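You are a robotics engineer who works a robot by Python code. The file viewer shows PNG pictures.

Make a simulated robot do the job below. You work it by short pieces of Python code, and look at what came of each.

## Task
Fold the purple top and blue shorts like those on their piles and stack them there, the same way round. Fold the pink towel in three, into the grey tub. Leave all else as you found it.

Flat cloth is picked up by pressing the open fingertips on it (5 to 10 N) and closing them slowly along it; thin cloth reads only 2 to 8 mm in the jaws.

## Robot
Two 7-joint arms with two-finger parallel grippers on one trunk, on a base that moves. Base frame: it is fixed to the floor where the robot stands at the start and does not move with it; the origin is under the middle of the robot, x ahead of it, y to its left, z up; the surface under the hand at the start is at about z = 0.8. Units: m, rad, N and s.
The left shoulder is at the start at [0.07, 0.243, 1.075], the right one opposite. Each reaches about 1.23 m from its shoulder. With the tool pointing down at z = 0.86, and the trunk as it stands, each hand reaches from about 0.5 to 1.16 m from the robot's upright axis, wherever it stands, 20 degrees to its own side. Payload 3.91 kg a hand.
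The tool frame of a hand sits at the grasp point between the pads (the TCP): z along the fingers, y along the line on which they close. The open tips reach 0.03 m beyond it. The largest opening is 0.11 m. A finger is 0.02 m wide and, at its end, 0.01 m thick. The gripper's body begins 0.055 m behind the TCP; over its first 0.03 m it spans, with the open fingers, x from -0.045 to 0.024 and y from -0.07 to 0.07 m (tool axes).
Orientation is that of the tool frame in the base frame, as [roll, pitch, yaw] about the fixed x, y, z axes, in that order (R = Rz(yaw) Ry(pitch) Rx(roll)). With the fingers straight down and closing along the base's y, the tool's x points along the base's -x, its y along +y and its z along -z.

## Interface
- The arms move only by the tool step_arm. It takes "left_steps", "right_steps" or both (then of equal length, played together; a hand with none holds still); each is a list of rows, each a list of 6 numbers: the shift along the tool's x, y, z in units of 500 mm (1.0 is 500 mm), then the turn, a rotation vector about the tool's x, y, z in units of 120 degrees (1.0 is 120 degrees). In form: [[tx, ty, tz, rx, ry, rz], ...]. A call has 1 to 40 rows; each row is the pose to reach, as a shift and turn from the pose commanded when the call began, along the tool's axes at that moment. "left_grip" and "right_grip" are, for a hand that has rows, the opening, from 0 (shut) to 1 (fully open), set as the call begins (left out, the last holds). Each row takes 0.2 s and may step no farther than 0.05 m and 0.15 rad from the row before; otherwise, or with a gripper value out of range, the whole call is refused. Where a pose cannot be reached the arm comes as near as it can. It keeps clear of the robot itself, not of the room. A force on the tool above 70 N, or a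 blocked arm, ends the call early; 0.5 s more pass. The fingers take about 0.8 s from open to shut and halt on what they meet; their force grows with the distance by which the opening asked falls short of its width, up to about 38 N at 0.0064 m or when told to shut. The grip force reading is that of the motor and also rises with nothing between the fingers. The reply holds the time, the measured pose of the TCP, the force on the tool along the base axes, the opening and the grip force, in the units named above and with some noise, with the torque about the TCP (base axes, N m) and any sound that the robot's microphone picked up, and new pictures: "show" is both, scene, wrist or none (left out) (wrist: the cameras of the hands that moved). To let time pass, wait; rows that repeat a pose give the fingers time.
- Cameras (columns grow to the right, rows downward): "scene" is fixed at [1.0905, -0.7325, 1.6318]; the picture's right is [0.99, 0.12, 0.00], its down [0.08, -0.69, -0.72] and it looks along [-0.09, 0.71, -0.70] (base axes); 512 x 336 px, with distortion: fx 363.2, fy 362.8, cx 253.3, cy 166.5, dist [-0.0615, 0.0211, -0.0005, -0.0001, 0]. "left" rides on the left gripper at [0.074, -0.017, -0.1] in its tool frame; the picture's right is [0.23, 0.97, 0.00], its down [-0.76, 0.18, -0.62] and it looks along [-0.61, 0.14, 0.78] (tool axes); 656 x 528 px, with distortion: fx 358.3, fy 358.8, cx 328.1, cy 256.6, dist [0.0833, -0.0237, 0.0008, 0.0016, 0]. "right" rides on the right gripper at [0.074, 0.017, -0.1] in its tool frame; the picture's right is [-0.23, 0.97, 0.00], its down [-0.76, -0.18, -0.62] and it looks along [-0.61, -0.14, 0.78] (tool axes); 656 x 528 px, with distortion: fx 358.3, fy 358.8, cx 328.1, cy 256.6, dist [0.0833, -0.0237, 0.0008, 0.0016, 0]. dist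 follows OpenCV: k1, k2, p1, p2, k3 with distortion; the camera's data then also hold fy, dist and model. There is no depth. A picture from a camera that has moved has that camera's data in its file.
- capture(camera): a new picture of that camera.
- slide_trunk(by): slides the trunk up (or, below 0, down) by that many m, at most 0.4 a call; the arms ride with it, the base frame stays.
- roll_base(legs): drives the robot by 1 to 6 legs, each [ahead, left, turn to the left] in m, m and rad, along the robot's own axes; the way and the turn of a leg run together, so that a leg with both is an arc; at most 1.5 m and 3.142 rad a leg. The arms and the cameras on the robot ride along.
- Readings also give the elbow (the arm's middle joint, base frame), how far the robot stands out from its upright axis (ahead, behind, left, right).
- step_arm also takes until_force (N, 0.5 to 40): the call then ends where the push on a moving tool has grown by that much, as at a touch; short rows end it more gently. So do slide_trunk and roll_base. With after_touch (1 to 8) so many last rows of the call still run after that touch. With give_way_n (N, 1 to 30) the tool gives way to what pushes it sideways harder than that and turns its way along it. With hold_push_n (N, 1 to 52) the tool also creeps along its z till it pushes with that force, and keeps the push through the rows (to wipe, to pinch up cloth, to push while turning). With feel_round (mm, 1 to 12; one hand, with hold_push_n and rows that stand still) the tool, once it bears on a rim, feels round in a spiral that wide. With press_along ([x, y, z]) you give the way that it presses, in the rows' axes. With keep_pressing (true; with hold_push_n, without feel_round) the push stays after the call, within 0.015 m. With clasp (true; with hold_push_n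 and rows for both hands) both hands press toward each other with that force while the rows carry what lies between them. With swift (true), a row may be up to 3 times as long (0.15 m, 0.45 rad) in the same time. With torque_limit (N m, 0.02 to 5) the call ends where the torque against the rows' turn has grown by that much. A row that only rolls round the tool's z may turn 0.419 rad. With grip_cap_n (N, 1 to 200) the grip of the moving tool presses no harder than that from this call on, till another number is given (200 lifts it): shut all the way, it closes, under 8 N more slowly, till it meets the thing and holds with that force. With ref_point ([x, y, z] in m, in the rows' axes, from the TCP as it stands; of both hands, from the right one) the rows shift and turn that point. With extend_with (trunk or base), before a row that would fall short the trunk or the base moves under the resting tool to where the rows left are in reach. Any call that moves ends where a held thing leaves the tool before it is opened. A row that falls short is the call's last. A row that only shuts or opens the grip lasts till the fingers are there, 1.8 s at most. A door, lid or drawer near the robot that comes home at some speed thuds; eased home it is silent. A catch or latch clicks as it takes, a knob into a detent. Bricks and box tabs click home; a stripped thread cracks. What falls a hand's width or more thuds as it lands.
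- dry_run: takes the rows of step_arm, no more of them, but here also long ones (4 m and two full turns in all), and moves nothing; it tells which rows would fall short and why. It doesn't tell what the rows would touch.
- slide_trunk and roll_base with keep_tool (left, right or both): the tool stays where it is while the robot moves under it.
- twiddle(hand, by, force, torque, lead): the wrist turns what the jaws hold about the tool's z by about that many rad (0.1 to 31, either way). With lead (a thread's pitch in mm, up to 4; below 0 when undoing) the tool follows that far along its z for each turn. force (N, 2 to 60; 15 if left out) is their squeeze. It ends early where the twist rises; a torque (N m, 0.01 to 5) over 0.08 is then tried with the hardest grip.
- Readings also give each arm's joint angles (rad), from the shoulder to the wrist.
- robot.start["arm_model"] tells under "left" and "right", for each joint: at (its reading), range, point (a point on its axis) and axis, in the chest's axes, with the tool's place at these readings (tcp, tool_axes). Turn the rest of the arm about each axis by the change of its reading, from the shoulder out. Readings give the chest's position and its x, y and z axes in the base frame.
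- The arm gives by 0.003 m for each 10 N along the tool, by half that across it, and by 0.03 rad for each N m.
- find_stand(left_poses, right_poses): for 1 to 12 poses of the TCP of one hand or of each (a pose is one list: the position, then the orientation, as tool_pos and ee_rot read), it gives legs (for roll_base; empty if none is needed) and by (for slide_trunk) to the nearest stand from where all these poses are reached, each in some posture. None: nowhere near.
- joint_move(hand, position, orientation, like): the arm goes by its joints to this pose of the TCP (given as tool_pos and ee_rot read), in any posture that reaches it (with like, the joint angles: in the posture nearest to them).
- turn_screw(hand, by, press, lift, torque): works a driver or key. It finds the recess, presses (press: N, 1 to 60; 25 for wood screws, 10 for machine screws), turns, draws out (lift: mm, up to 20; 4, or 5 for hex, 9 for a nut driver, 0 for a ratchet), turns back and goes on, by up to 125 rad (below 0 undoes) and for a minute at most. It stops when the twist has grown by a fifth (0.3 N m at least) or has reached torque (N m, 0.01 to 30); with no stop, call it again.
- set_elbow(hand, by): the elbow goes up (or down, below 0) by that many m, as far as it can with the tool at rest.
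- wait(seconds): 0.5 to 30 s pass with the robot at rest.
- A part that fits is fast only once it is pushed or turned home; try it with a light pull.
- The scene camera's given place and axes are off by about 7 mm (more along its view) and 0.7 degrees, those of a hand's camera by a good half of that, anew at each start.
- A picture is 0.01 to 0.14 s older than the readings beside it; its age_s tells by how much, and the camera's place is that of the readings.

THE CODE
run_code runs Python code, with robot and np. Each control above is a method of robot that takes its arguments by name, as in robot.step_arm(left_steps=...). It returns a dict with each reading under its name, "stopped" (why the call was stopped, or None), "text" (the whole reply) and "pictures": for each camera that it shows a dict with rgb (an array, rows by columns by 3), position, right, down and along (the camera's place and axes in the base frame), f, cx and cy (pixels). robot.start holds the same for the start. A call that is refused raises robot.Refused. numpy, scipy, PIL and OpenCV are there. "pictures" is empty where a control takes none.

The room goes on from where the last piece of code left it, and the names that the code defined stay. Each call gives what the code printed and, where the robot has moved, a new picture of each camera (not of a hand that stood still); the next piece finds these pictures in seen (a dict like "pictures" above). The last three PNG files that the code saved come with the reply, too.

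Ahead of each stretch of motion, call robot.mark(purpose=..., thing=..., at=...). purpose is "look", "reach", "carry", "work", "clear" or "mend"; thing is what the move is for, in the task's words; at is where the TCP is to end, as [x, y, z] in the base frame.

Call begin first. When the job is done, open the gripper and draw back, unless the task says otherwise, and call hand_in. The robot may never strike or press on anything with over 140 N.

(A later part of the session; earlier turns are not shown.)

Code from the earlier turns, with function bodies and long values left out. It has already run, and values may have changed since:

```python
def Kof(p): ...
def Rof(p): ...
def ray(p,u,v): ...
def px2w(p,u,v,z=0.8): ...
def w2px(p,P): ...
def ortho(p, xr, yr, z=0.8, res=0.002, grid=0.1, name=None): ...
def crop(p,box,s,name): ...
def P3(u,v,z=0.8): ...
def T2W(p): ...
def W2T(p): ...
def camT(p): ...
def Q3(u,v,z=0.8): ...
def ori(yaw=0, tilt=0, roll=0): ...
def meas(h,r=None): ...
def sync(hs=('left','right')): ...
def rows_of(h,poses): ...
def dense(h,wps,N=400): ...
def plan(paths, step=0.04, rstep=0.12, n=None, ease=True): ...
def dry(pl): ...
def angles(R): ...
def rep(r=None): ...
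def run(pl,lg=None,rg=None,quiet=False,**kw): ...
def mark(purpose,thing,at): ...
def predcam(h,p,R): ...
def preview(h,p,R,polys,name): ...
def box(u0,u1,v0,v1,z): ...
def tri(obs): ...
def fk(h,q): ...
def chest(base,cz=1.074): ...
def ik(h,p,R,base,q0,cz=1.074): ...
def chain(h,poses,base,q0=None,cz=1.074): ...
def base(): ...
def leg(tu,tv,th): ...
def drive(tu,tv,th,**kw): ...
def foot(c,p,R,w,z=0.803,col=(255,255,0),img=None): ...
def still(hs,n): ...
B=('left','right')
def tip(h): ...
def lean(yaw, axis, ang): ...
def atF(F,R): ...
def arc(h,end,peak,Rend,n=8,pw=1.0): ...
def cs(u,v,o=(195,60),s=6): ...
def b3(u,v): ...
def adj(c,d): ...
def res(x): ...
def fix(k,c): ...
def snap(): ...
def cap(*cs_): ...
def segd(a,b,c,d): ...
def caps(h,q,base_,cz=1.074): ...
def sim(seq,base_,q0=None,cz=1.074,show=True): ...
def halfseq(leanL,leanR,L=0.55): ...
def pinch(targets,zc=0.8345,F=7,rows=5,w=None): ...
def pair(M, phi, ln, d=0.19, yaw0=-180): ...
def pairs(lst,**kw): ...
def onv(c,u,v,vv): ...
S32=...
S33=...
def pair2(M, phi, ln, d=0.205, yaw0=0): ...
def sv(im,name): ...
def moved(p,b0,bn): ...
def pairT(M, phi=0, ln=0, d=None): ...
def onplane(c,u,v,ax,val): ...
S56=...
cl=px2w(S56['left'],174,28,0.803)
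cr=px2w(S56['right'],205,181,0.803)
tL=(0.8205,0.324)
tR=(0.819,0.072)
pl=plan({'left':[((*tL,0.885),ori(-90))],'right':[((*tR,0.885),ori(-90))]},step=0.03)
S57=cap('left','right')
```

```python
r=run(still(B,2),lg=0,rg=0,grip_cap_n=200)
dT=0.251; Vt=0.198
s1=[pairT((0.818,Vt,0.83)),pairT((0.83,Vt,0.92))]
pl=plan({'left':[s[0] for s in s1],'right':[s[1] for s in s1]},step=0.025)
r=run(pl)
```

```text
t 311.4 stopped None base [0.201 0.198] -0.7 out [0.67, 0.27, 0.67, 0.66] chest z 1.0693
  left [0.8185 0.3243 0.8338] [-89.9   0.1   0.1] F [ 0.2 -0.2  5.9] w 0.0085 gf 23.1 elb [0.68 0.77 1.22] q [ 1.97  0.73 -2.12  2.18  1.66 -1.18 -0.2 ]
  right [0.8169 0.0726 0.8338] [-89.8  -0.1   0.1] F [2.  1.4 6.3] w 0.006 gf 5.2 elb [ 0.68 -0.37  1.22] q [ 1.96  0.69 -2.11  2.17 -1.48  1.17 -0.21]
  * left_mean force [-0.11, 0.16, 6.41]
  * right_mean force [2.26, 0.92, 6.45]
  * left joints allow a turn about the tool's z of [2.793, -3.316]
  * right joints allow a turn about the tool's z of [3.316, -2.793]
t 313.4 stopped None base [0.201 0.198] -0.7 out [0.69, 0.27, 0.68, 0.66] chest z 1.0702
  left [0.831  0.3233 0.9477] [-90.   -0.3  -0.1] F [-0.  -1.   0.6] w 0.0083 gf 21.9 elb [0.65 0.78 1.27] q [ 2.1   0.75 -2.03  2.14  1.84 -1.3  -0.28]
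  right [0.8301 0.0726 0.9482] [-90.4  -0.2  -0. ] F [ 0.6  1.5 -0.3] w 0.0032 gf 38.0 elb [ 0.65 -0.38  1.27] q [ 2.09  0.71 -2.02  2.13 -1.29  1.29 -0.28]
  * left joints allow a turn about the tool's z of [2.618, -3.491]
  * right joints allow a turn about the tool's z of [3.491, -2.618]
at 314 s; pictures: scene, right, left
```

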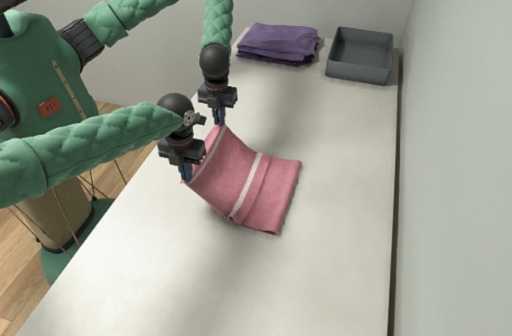

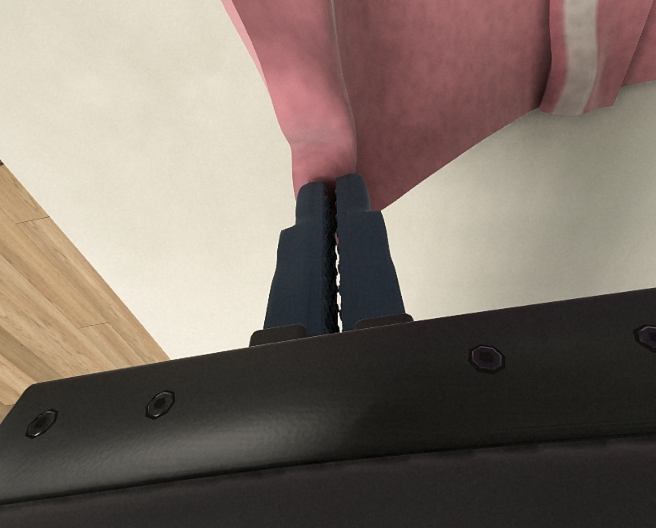

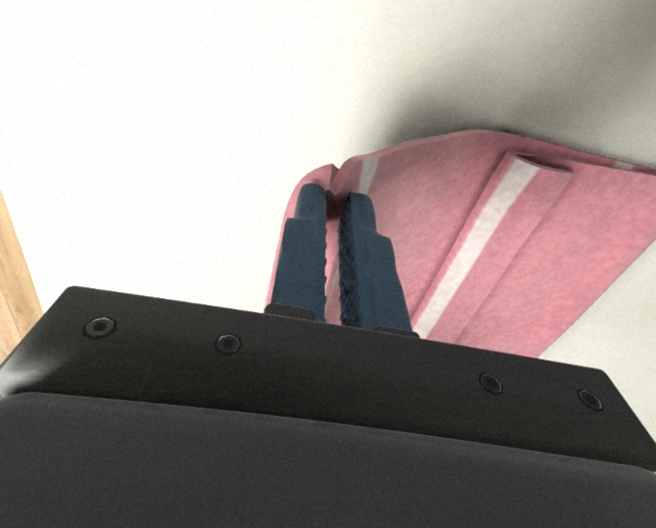

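```python
dT=0.249
s1=[pairT((0.85,Vt,1.05)),pairT((0.84,Vt,1.25)),pairT((0.80,Vt,1.385))]
pl=plan({'left':[s[0] for s in s1],'right':[s[1] for s in s1]},step=0.035)
t=dry(pl); print(t)
if 'fall short' not in t:
    r=run(pl)
    S58=cap('scene','left','right')
    crop(S58['scene'],(100,0,280,260),4,'/tmp/c1.png')
```

```text
every row is in reach
t 318.2 stopped None base [0.201 0.198] -0.7 out [0.66, 0.27, 0.62, 0.61] chest z 1.0703
  left [0.8011 0.3209 1.4127] [-90.   -0.3  -0.1] F [-0.  -0.3  0.4] w 0.0083 gf 21.3 elb [0.55 0.73 1.44] q [ 2.51  0.64 -1.75  1.67  2.36 -1.87 -0.47]
  right [0.8005 0.0737 1.4131] [-90.4  -0.1  -0. ] F [ 0.6  0.9 -0.2] w 0.0032 gf 37.9 elb [ 0.55 -0.33  1.44] q [ 2.49  0.61 -1.74  1.66 -0.78  1.86 -0.47]
  * left joints allow a turn about the tool's z of [2.618, -3.84]
  * right joints allow a turn about the tool's z of [3.84, -2.618]
at 319 s; pictures: scene, right, left, c1.png
```

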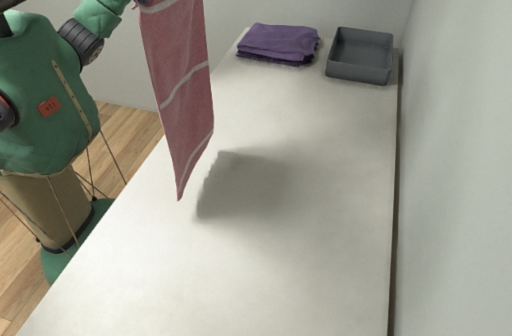

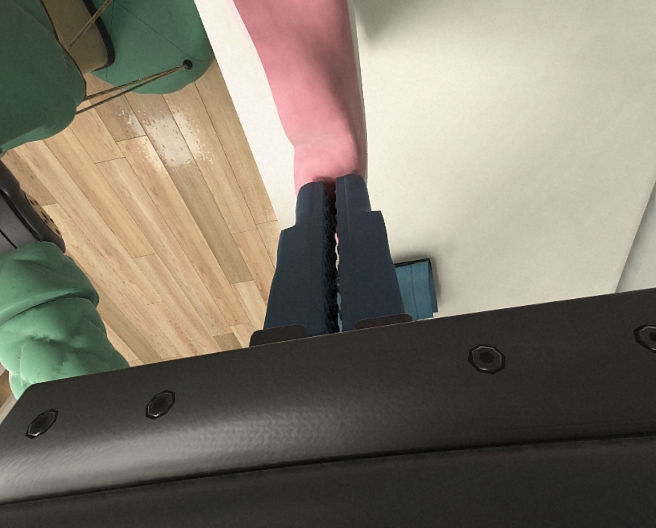

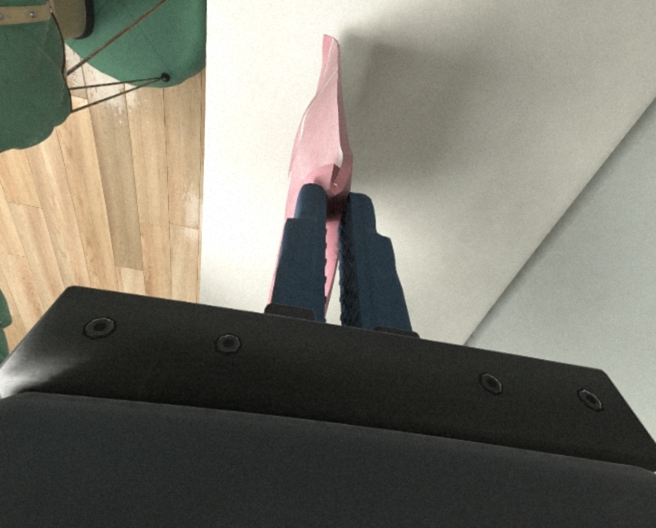

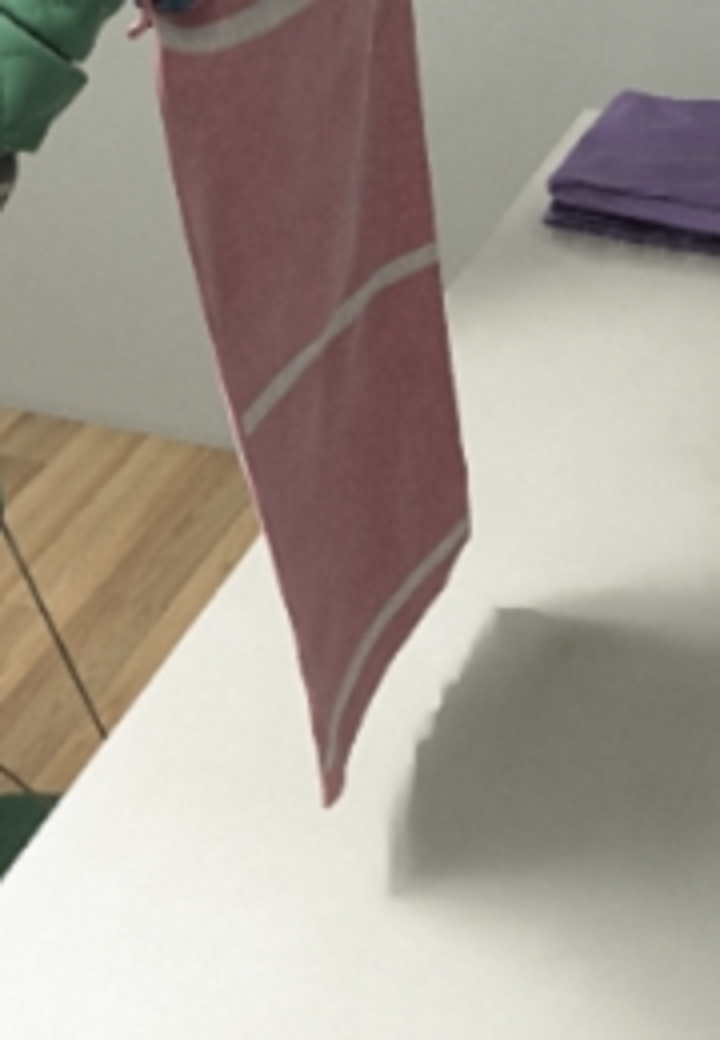

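```python
mark('work','pink towel',(1.17,Vt,0.985))
s1=[pairT((0.70,Vt,1.355))]
s2=[pairT((0.78,Vt,1.31)),pairT((0.97,Vt,1.14)),pairT((1.18,Vt,0.96))]
rows,_=sim(s1+s2,base(),show=False); print(rows[:,:3].round(3))
pl=plan({'left':[s[0] for s in s1],'right':[s[1] for s in s1]},step=0.025)
t=dry(pl); print(t)
if 'fall short' not in t:
    r=run(pl,quiet=True)
    pl=plan({'left':[s[0] for s in s2],'right':[s[1] for s in s2]},step=0.03)
    t=dry(pl); print(t)
    if 'fall short' not in t:
        r=run(pl)
        S59=cap('scene','left','right')
        ortho(S59['scene'],(0.62,1.3),(-0.05,0.45),z=0.803,res=0.001,grid=0.05,name='/tmp/os.png')
```

```text
[[0.    0.    0.096]
 [0.    0.    0.096]
 [0.    0.    0.096]
 [0.    0.    0.096]]
every row is in reach
every row is in reach
t 326.5 stopped None base [0.201 0.198] -0.7 out [1.04, 0.27, 0.52, 0.5] chest z 1.0692
  left [1.1812 0.3229 0.9874] [-90.   -0.3  -0.1] F [-0.1 -1.3  0.5] w 0.0083 gf 21.4 elb [0.76 0.61 1.23] q [ 1.92  0.4  -1.97  1.17  1.96 -1.46 -0.88]
  right [1.1803 0.0725 0.9868] [-90.4   0.1  -0.3] F [ 0.6  1.9 -0.2] w 0.0032 gf 38.4 elb [ 0.76 -0.22  1.23] q [ 1.91  0.37 -1.97  1.15 -1.18  1.46 -0.88]
  * left joints allow a turn about the tool's z of [2.094, -4.014]
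  * right joints allow a turn about the tool's z of [4.014, -2.094]
at 327 s; pictures: scene, right, left, os.png
```

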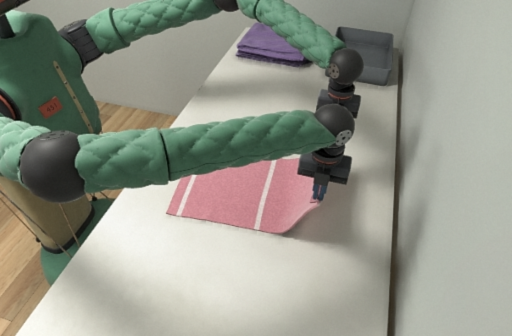

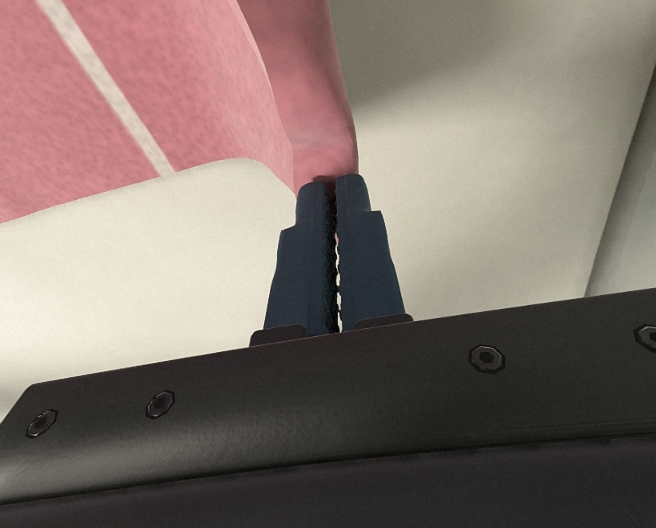

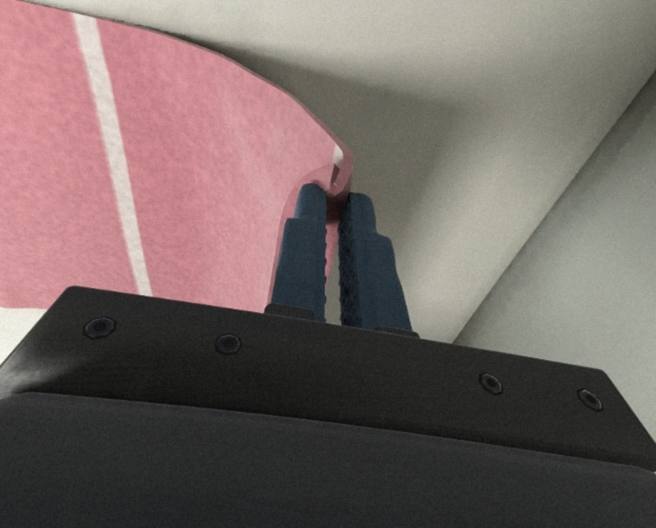

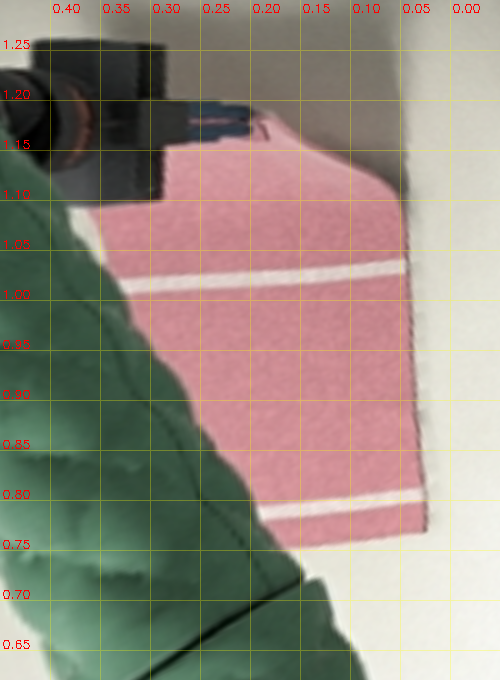

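```python
dT=0.248
s2=[pairT((1.235,Vt,0.955))]
pl=plan({'left':[s[0] for s in s2],'right':[s[1] for s in s2]},step=0.02)
t=dry(pl); print(t)
if 'fall short' not in t:
    r=run(pl)
    S59=cap('scene','left','right')
    ortho(S59['scene'],(0.62,1.3),(-0.05,0.45),z=0.803,res=0.001,grid=0.05,name='/tmp/os.png')
```

```text
every row is in reach
t 328.4 stopped None base [0.201 0.198] -0.7 out [1.09, 0.27, 0.47, 0.45] chest z 1.0691
  left [1.2359 0.3218 0.9828] [-90.   -0.2  -0.1] F [-0.4 -1.4  0.4] w 0.0083 gf 22.2 elb [0.78 0.56 1.21] q [ 1.86  0.31 -1.97  0.94  1.97 -1.49 -1.  ]
  right [1.2355 0.0728 0.9823] [-90.4   0.1  -0.3] F [ 0.5  1.6 -0.2] w 0.0032 gf 38.0 elb [ 0.78 -0.16  1.2 ] q [ 1.85  0.27 -1.96  0.91 -1.18  1.5  -1.  ]
  * left joints allow a turn about the tool's z of [1.92, -4.189]
  * right joints allow a turn about the tool's z of [4.189, -1.92]
at 329 s; pictures: scene, right, left, os.png
```

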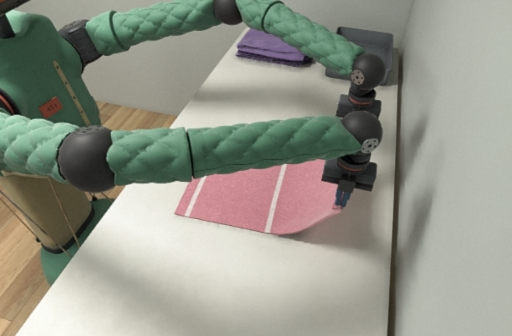

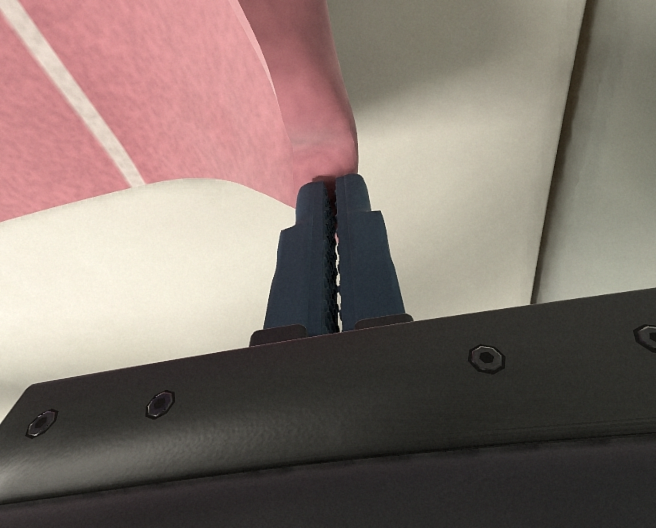

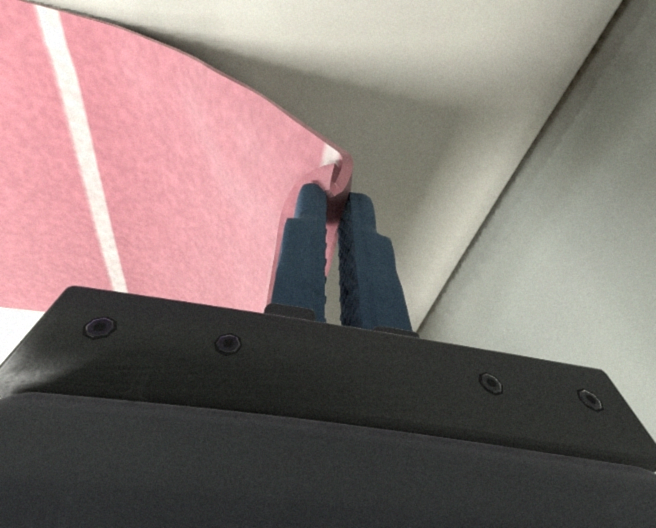

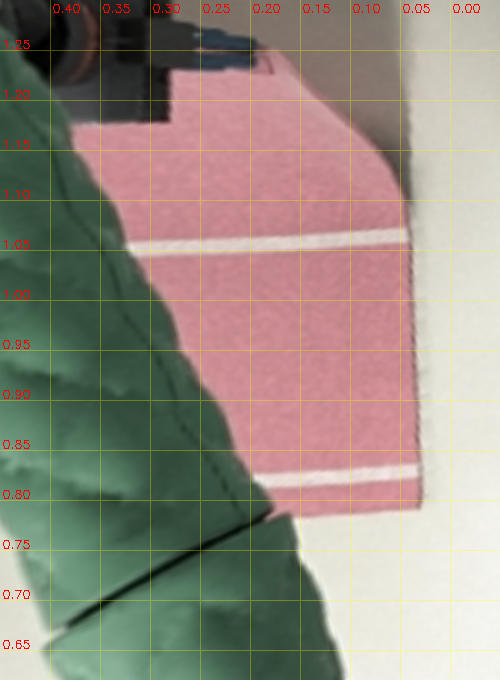

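```python
def S_(s,z): return (0.784+s*0.999,0.177+s*0.047,z)
mark('work','pink towel',S_(0.23,0.85))
s1=[pairT(S_(0.415,0.945),1.0),pairT(S_(0.365,0.935),2),pairT(S_(0.305,0.897),2.7),pairT(S_(0.268,0.855),2.7),pairT(S_(0.25,0.828),2.7)]
pl=plan({'left':[s[0] for s in s1],'right':[s[1] for s in s1]},step=0.022,rstep=0.08)
t=dry(pl); print(t,len(pl['left']))
if 'fall short' not in t:
    r=run(pl)
    S60=cap('scene','left','right')
    ortho(S60['scene'],(0.7,1.3),(-0.05,0.45),z=0.805,res=0.001,grid=0.05,name='/tmp/os.png')
```

```text
every row is in reach 14
t 332.0 stopped None base [0.201 0.198] -0.7 out [0.9, 0.27, 0.6, 0.59] chest z 1.0697
  left [1.0286 0.3131 0.8557] [-87.3  -0.    0. ] F [-0.1 -0.7  0.6] w 0.0083 gf 21.3 elb [0.73 0.7  1.2 ] q [ 1.9   0.57 -2.06  1.67  1.81 -1.24 -0.51]
  right [1.0395 0.0642 0.855 ] [-87.6   0.4  -0.2] F [0.7 1.4 0.1] w 0.0032 gf 37.8 elb [ 0.73 -0.31  1.2 ] q [ 1.88  0.55 -2.04  1.63 -1.33  1.26 -0.64]
  * left joints allow a turn about the tool's z of [2.443, -3.665]
  * right joints allow a turn about the tool's z of [3.84, -2.269]
at 332 s; pictures: scene, right, left, os.png
```

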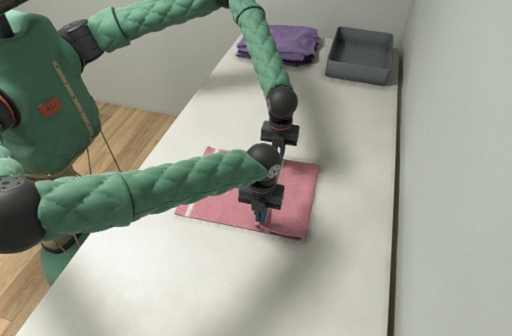

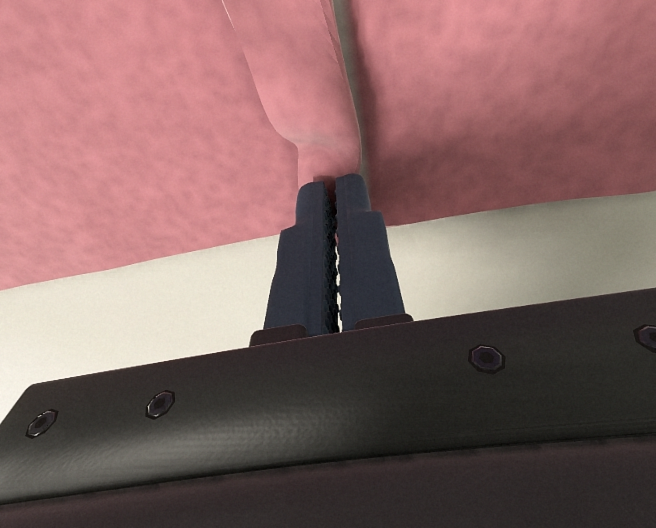

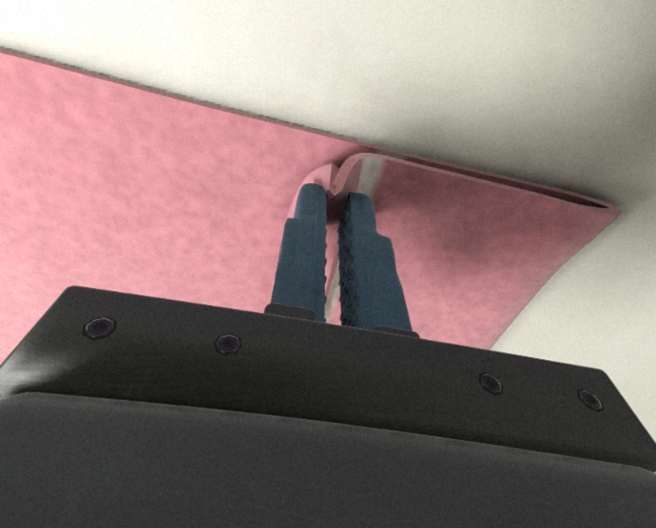

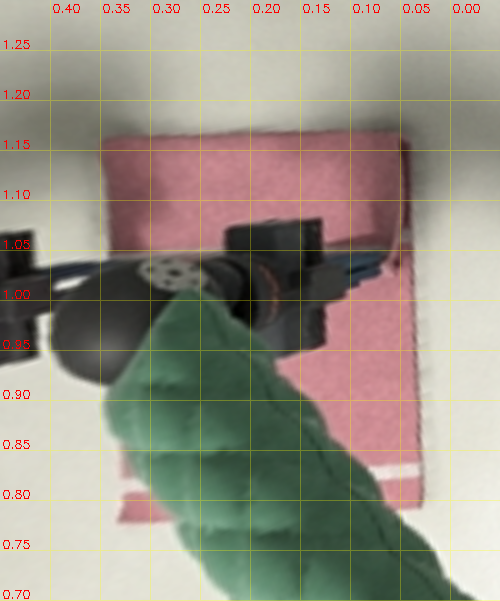

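```python
s1=[pairT(S_(0.238,0.822),3.4)]
pl=plan({'left':[s[0] for s in s1],'right':[s[1] for s in s1]},n=2,ease=False)
r=run(pl,quiet=True)
mark('clear','pink towel',S_(0.03,0.90))
r=run(still(B,2),lg=0.30,rg=0.30,quiet=True)
s1=[pairT(S_(0.228,0.86),3.4),pairT(S_(0.15,0.90),3),pairT(S_(0.03,0.885),2.7,0,0.252)]
pl=plan({'left':[s[0] for s in s1],'right':[s[1] for s in s1]},step=0.03,rstep=0.1)
t=dry(pl); print(t,len(pl['left']))
if 'fall short' not in t:
    r=run(pl)
    S61=cap('scene','left','right')
    ortho(S61['scene'],(0.7,1.3),(-0.05,0.45),z=0.805,res=0.001,grid=0.05,name='/tmp/os.png')
```

```text
every row is in reach 11
t 336.4 stopped None base [0.201 0.198] -0.7 out [0.68, 0.27, 0.66, 0.68] chest z 1.07
  left [0.8086 0.3041 0.9129] [-87.2   0.    0.1] F [-0.2 -0.1  0.7] w 0.0333 gf 0.0 elb [0.66 0.76 1.26] q [ 2.08  0.71 -2.06  2.19  1.79 -1.24 -0.16]
  right [0.8192 0.0515 0.9129] [-87.5   0.2   0.1] F [0.8 0.8 0.3] w 0.0332 gf 0.0 elb [ 0.64 -0.4   1.25] q [ 2.06  0.75 -2.06  2.17 -1.36  1.26 -0.32]
  * left joints allow a turn about the tool's z of [2.793, -3.316]
  * right joints allow a turn about the tool's z of [3.491, -2.618]
at 336 s; pictures: scene, right, left, os.png
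```

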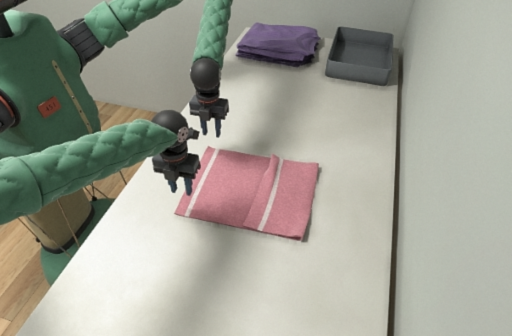

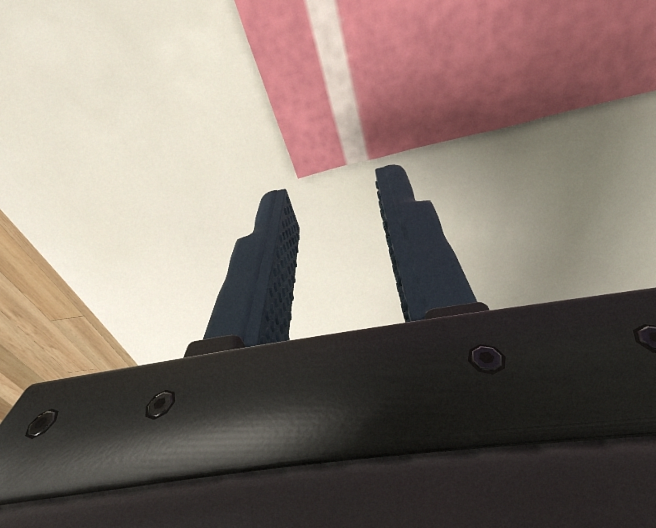

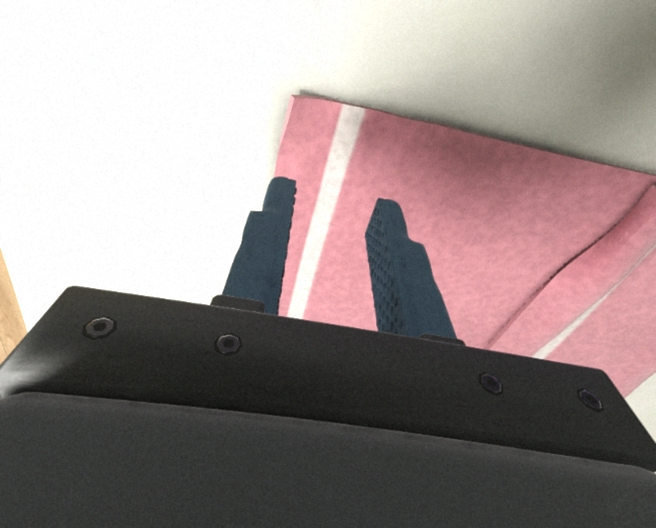

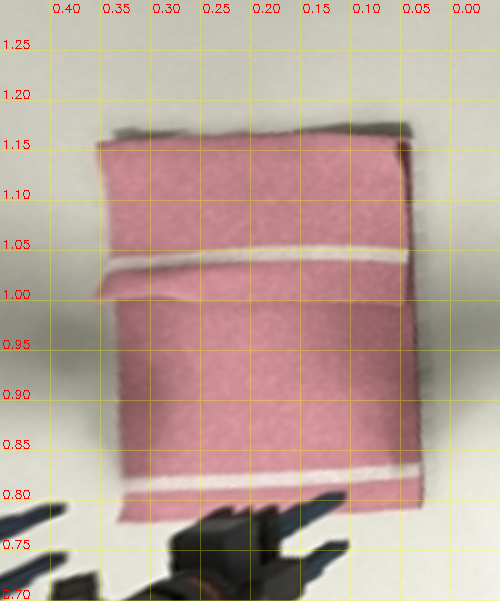

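```python
cl=px2w(S61['left'],294,96,0.804); cr=px2w(S61['right'],298,178,0.803); print(cl,cr)
for (x,y) in ((287,125),(279,160),(280,315)): print(px2w(S61['left'],x,y,0.803).round(4))
for (x,y) in ((278,118),(235,0)): print(px2w(S61['right'],x,y,0.803).round(4))
ax=np.array([np.cos(np.radians(2.7)),np.sin(np.radians(2.7))]); ay=np.array([-ax[1],ax[0]])
tL=cl[:2]-0.021*ay+0.0245*ax; tR=cr[:2]+0.021*ay+0.0245*ax; print(tL,tR,np.linalg.norm(tL-tR))
sv(foot(S61['right'],np.array([*tR,0.833]),ori(-87.3),0.038,z=0.803),'fr')
sv(foot(S61['left'],np.array([*tL,0.833]),ori(-87.3),0.038,z=0.803),'fl')
crop(S61['left'],(250,70,400,220),5,'/tmp/c1.png')
```

```text
[0.78373512 0.32005597 0.804     ] [0.79366006 0.02698439 0.803     ]
[0.7831 0.3034 0.803 ]
[0.7827 0.2812 0.803 ]
[0.8107 0.1424 0.803 ]
[0.7914 0.0648 0.803 ]
[0.7864 0.119  0.803 ]
[0.80919716 0.30023339] [0.81714362 0.04911519] 0.25124390274392466
at 336 s; pictures: fr.png, fl.png, c1.png
```

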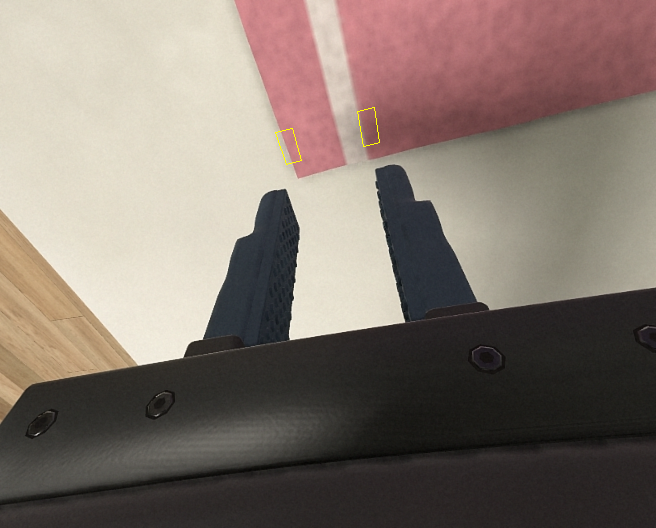

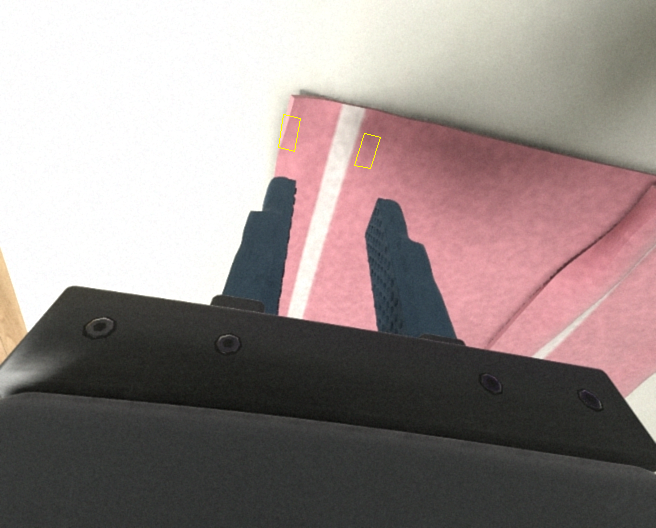

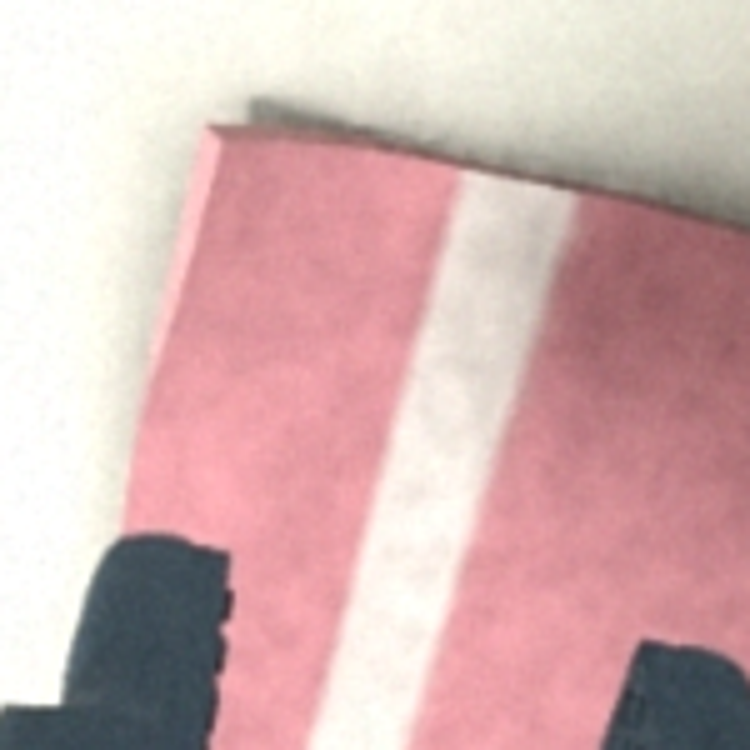

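```python
mark('reach','pink towel',(*tL,0.833))
tL2=tL-0.002*ax; tR2=tR
r=pinch({'left':(tL2,ori(-87.3)),'right':(tR2,ori(-87.3))},zc=0.8335,F=6.5,w=0.35)
r=run(still(B,2),lg=0,rg=0,grip_cap_n=200)
```

```text
{'left': (array([0.8074, 0.3004, 0.8339]), [-1.4, -0.8, 6.2]), 'right': (array([0.8166, 0.0484, 0.8336]), [0.8, 1.4, 5.8])}
t 342.9 stopped None base [0.201 0.198] -0.7 out [0.68, 0.27, 0.65, 0.68] chest z 1.0702
  left [0.807  0.2998 0.8339] [-87.6   0.1   0.2] F [ 1.1 -1.1  7.5] w 0.0041 gf 10.1 elb [0.69 0.75 1.23] q [ 1.97  0.68 -2.12  2.19  1.66 -1.16 -0.11]
  right [0.8171 0.0488 0.8337] [-87.7  -0.1  -0.3] F [0.3 1.7 7.2] w 0.005 gf 9.8 elb [ 0.66 -0.39  1.21] q [ 1.96  0.74 -2.12  2.17 -1.48  1.18 -0.28]
  * left_mean force [0.75, -1.67, 6.48]
  * right_mean force [1.7, 1.6, 6.51]
  * left joints allow a turn about the tool's z of [2.793, -3.142]
  * right joints allow a turn about the tool's z of [3.316, -2.618]
t 343.7 stopped None base [0.201 0.198] -0.7 out [0.67, 0.27, 0.65, 0.68] chest z 1.0701
  left [0.8074 0.2998 0.8337] [-87.4   0.1   0.1] F [ 0.9 -1.4  8.5] w 0.0029 gf 37.8 elb [0.69 0.75 1.23] q [ 1.97  0.68 -2.12  2.19  1.66 -1.16 -0.1 ]
  right [0.8169 0.0488 0.8337] [-87.7   0.   -0.1] F [2.7 2.5 7.3] w 0.0041 gf 38.1 elb [ 0.66 -0.39  1.21] q [ 1.96  0.74 -2.12  2.18 -1.49  1.18 -0.28]
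  * left_mean force [0.34, -1.57, 7.9]
  * right_mean force [0.91, 1.53, 7.28]
  * left joints allow a turn about the tool's z of [2.793, -3.142]
  * right joints allow a turn about the tool's z of [3.316, -2.618]
at 344 s; pictures: scene, right, left
```

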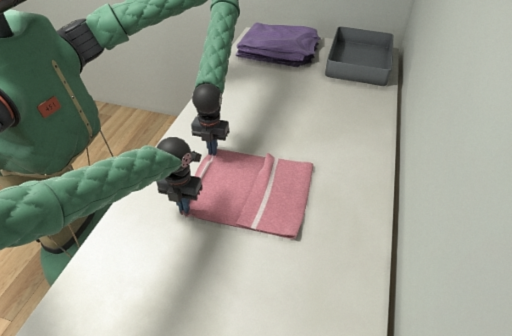

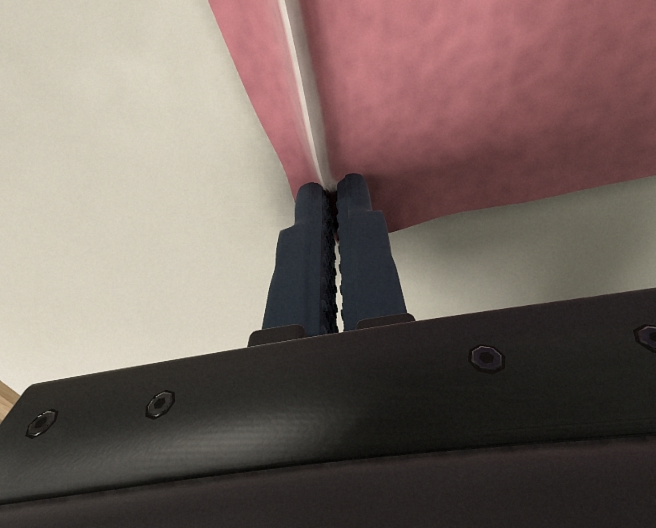

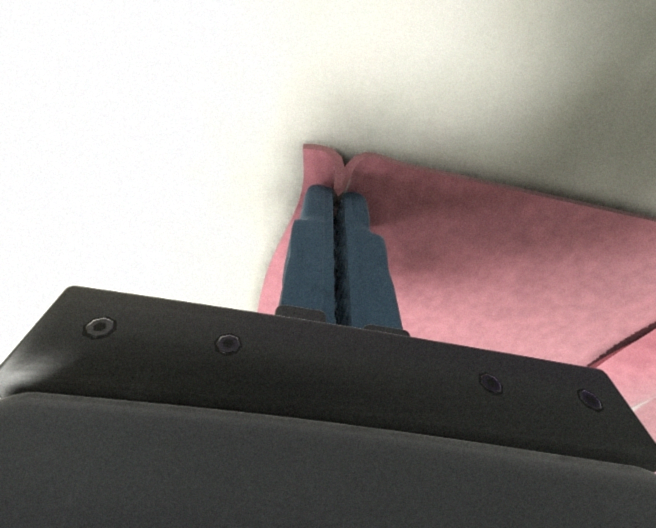

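```python
S62=cap('scene')
print(px2w(S61['scene'],319,161,0.808),px2w(S62['scene'],313,163,0.808),px2w(S61['scene'],304,236,0.808),px2w(S62['scene'],297,236,0.808))
def S_(s,z): return (0.766+s*0.999,0.174+s*0.047,z)
dT=0.249
mark('work','pink towel',S_(0.34,0.85))
s1=[pairT(S_(0.048,0.83),2.4),pairT(S_(0.075,0.89),2.6,-3),pairT(S_(0.13,0.928),2.7,-9),pairT(S_(0.19,0.938),2.7,-17),pairT(S_(0.25,0.92),2.7,-27),pairT(S_(0.29,0.878),2.7,-36),pairT(S_(0.305,0.836),2.7,-42)]
pl=plan({'left':[s[0] for s in s1],'right':[s[1] for s in s1]},step=0.025,rstep=0.08)
t=dry(pl); print(t,len(pl['left']))
if 'fall short' not in t:
    r=run(pl)
    S63=cap('scene','left','right')
    ortho(S63['scene'],(0.8,1.3),(-0.05,0.45),z=0.808,res=0.001,grid=0.05,name='/tmp/os.png')
```

```text
[1.15892661 0.36027043 0.808     ] [1.14155523 0.34530311 0.808     ] [1.16709885 0.05537465 0.808     ] [1.14883714 0.05008575 0.808     ]
every row is in reach 19
t 348.0 stopped None base [0.201 0.198] -0.7 out [1.09, 0.27, 0.5, 0.47] chest z 1.0699
  left [1.0852 0.3156 0.8557] [-86.8  -0.2 -42.3] F [ 0.  -1.8  1. ] w 0.0028 gf 38.3 elb [0.79 0.59 1.13] q [ 1.71  0.35 -2.    1.06  2.35 -1.87 -0.86]
  right [1.096  0.0658 0.8579] [-87.6   0.5 -41.6] F [-0.4  1.  -0.1] w 0.0039 gf 37.8 elb [ 0.79 -0.18  1.13] q [ 1.71  0.3  -2.01  0.99 -0.86  1.93 -0.98]
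  * left joints allow a turn about the tool's z of [2.094, -4.014]
  * right joints allow a turn about the tool's z of [4.189, -1.92]
at 348 s; pictures: scene, right, left, os.png
```

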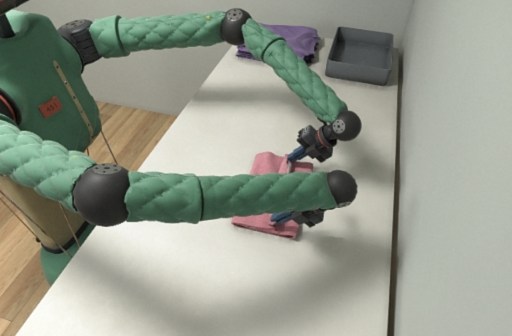

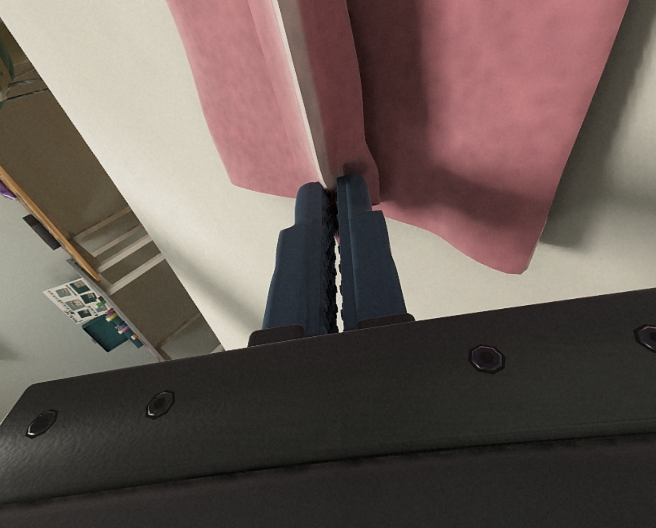

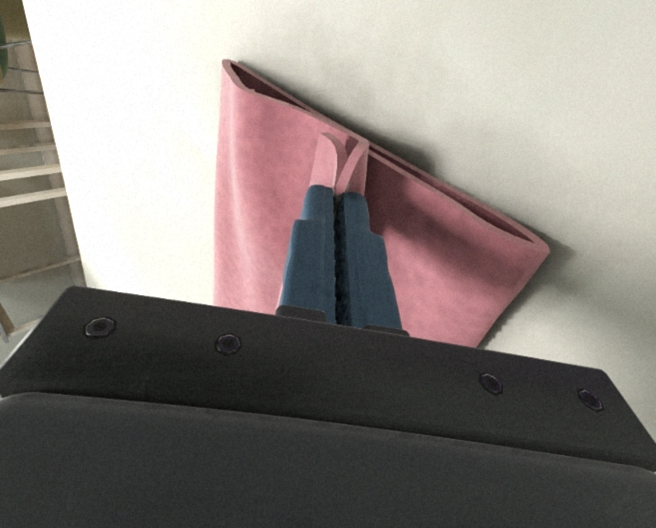

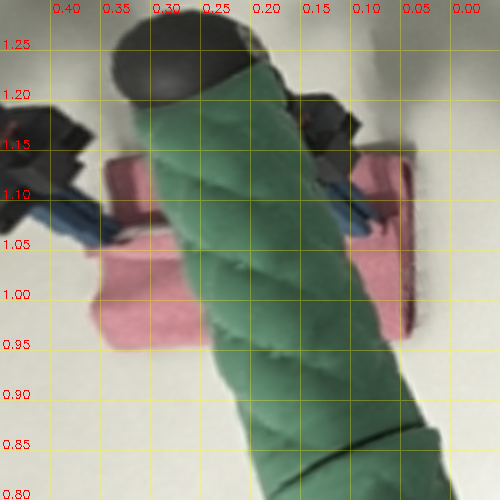

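```python
s1=[pairT(S_(0.328,0.827),2.7,-47)]
pl=plan({'left':[s[0] for s in s1],'right':[s[1] for s in s1]},n=3,ease=False)
t=dry(pl); print(t)
if 'fall short' not in t:
    r=run(pl,quiet=True)
    mark('clear','pink towel',S_(0.2,0.96))
    r=run(still(B,2),lg=0.17,rg=0.17,quiet=True)
    s1=[pairT(S_(0.36,0.83),2.7,-47),pairT(S_(0.385,0.86),2.7,-38),pairT(S_(0.33,0.92),2.7,-15),pairT(S_(0.22,0.93),2.7,0)]
    pl=plan({'left':[s[0] for s in s1],'right':[s[1] for s in s1]},step=0.028,rstep=0.11)
    t=dry(pl); print(t,len(pl['left']))
    if 'fall short' not in t:
        r=run(pl)
        S64=cap('scene','left','right')
        ortho(S64['scene'],(0.8,1.3),(-0.05,0.45),z=0.808,res=0.001,grid=0.05,name='/tmp/os.png')
```

```text
every row is in reach
right hand would fall short: row 2, 3 (row 2: joint 3, 6 at its end (1 is at the shoulder); short by 0.014 m and 0.0 rad; another posture of the arm reaches the last pose; with extend_with the robot looks for a place from which the rows are in reach) 13
at 350 s; pictures: scene, right, left
```

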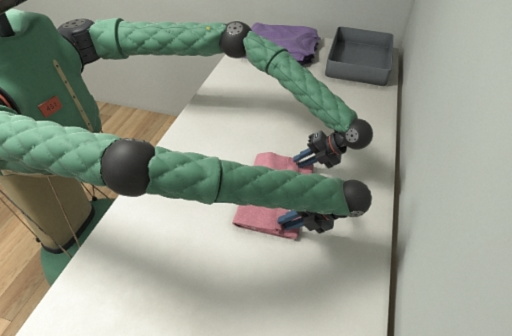

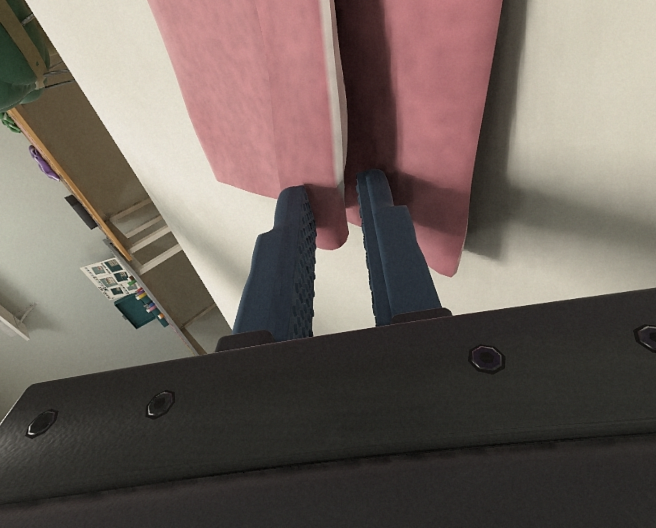

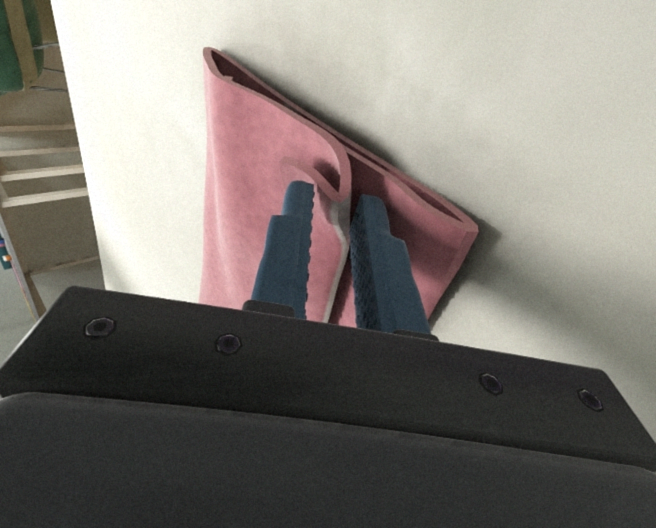

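```python
s1=[pairT(S_(0.355,0.832),2.7,-36),pairT(S_(0.385,0.845),2.7,-24),pairT(S_(0.375,0.89),2.7,-12),pairT(S_(0.23,0.92),2.7,0,0.22)]
pl=plan({'left':[s[0] for s in s1],'right':[s[1] for s in s1]},step=0.028,rstep=0.11)
t=dry(pl); print(t,len(pl['left']))
if 'fall short' not in t:
    r=run(pl)
    S64=cap('scene','left','right')
    ortho(S64['scene'],(0.8,1.3),(-0.05,0.45),z=0.808,res=0.001,grid=0.05,name='/tmp/os.png')
```

```text
every row is in reach 14
t 353.4 stopped None base [0.201 0.198] -0.7 out [0.86, 0.27, 0.6, 0.58] chest z 1.0698
  left [0.9906 0.295  0.9501] [-87.1   0.   -0.3] F [-0.1 -0.3  1. ] w 0.0188 gf 0.0 elb [0.71 0.7  1.27] q [ 2.05  0.56 -2.08  1.75  1.94 -1.29 -0.48]
  right [1.0003 0.0761 0.9481] [-87.1   0.1   0.4] F [ 0.7  0.8 -0.1] w 0.0189 gf 0.1 elb [ 0.69 -0.29  1.31] q [ 2.13  0.52 -2.2   1.73 -1.13  1.2  -0.65]
  * left joints allow a turn about the tool's z of [2.443, -3.665]
  * right joints allow a turn about the tool's z of [3.84, -2.443]
at 353 s; pictures: scene, right, left, os.png
```

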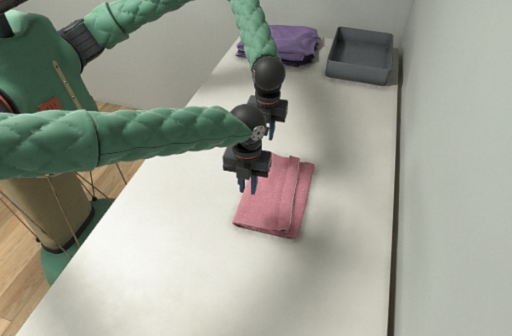

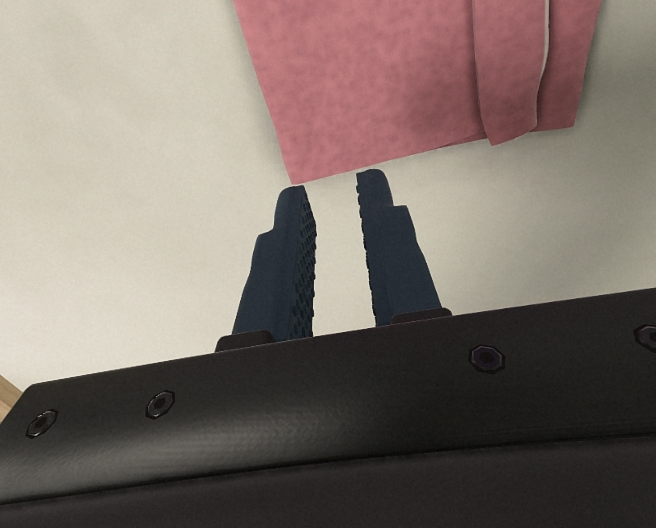

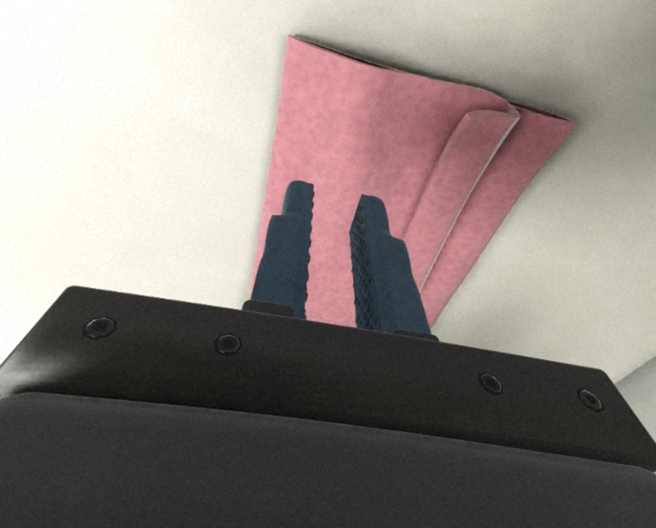

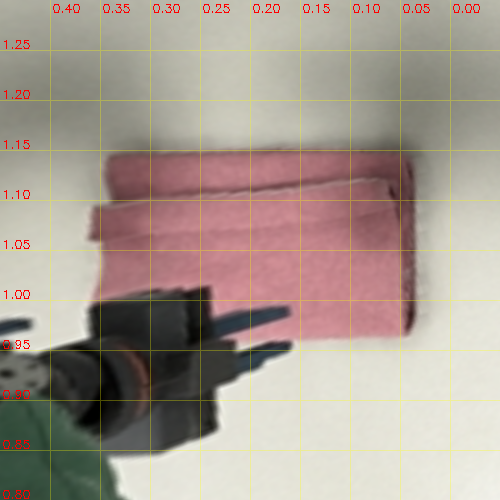

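```python
crop(S64['scene'],(315,15,410,95),10,'/tmp/c1.png')
names=[k for k in globals() if k[0]=='S' and k[1:].isdigit()]
out=[]
for k in names:
    S=globals()[k]
    if not isinstance(S,dict): continue
    for cam in ('left','right'):
        if cam in S:
            try:
                c=S[cam]; P=np.array([1.245,1.1,0.85]); q=np.ravel(w2px(c,P))
                if 0<q[0]<656 and 0<q[1]<330 and np.dot(P-np.array(c['position']),c['along'])>0: out.append((k,cam,q.round(),round(float(np.linalg.norm(P-np.array(c['position']))),2)))
            except Exception as e: pass
print(out)
```

```text
[('S32', 'left', array([492., 179.]), 0.55), ('S33', 'left', array([541., 169.]), 0.68), ('S34', 'left', array([603., 183.]), 0.73)]
at 353 s; pictures: c1.png
```

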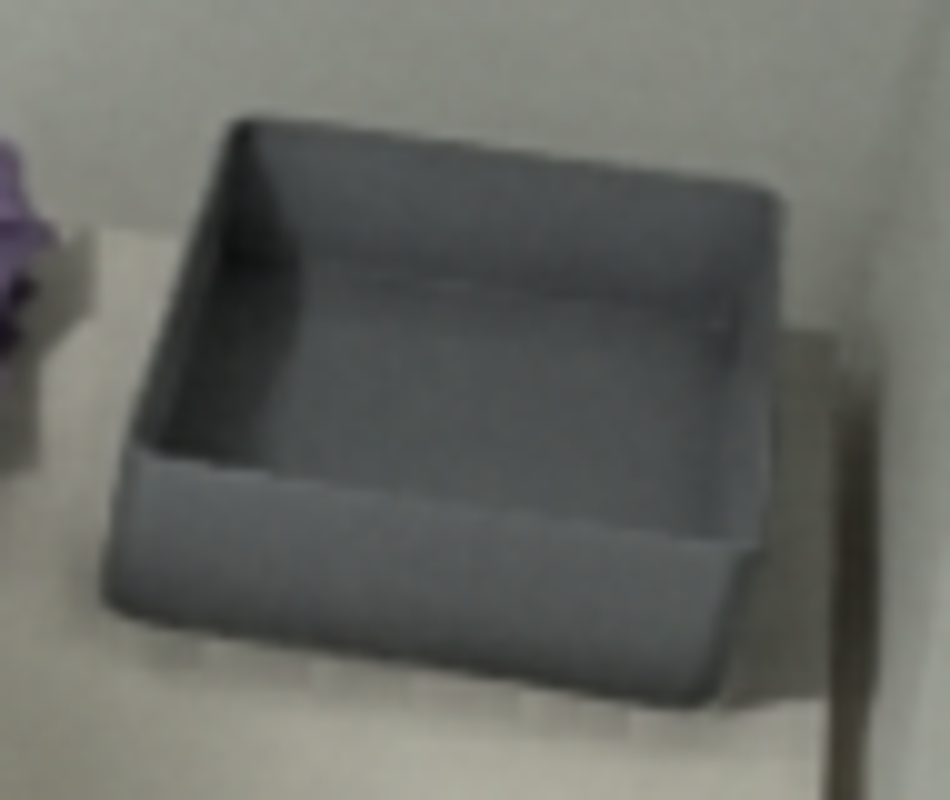

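```python
crop(S32['left'],(370,40,656,340),3,'/tmp/c1.png')
crop(S33['left'],(400,40,656,340),3,'/tmp/c2.png')
sc=S64['scene']
def sp(x,y): return (315+x/10,15+y/10)
print('base',px2w(sc,*sp(103,603),0.8),px2w(sc,*sp(720,712),0.8))
for z in (0.875,0.885,0.895):
    print(z,[px2w(sc,*sp(*p),z).round(3)[:2] for p in ((128,447),(757,552),(783,188),(236,112))])
```

```text
base [1.09905441 0.92304649 0.8       ] [1.36539813 0.91135585 0.8       ]
0.875 [array([1.1  , 0.924]), array([1.362, 0.913]), array([1.369, 1.279]), array([1.104, 1.285])]
0.885 [array([1.101, 0.905]), array([1.36 , 0.894]), array([1.367, 1.255]), array([1.105, 1.261])]
0.895 [array([1.102, 0.886]), array([1.358, 0.875]), array([1.365, 1.231]), array([1.106, 1.237])]
at 353 s; pictures: c1.png, c2.png
```

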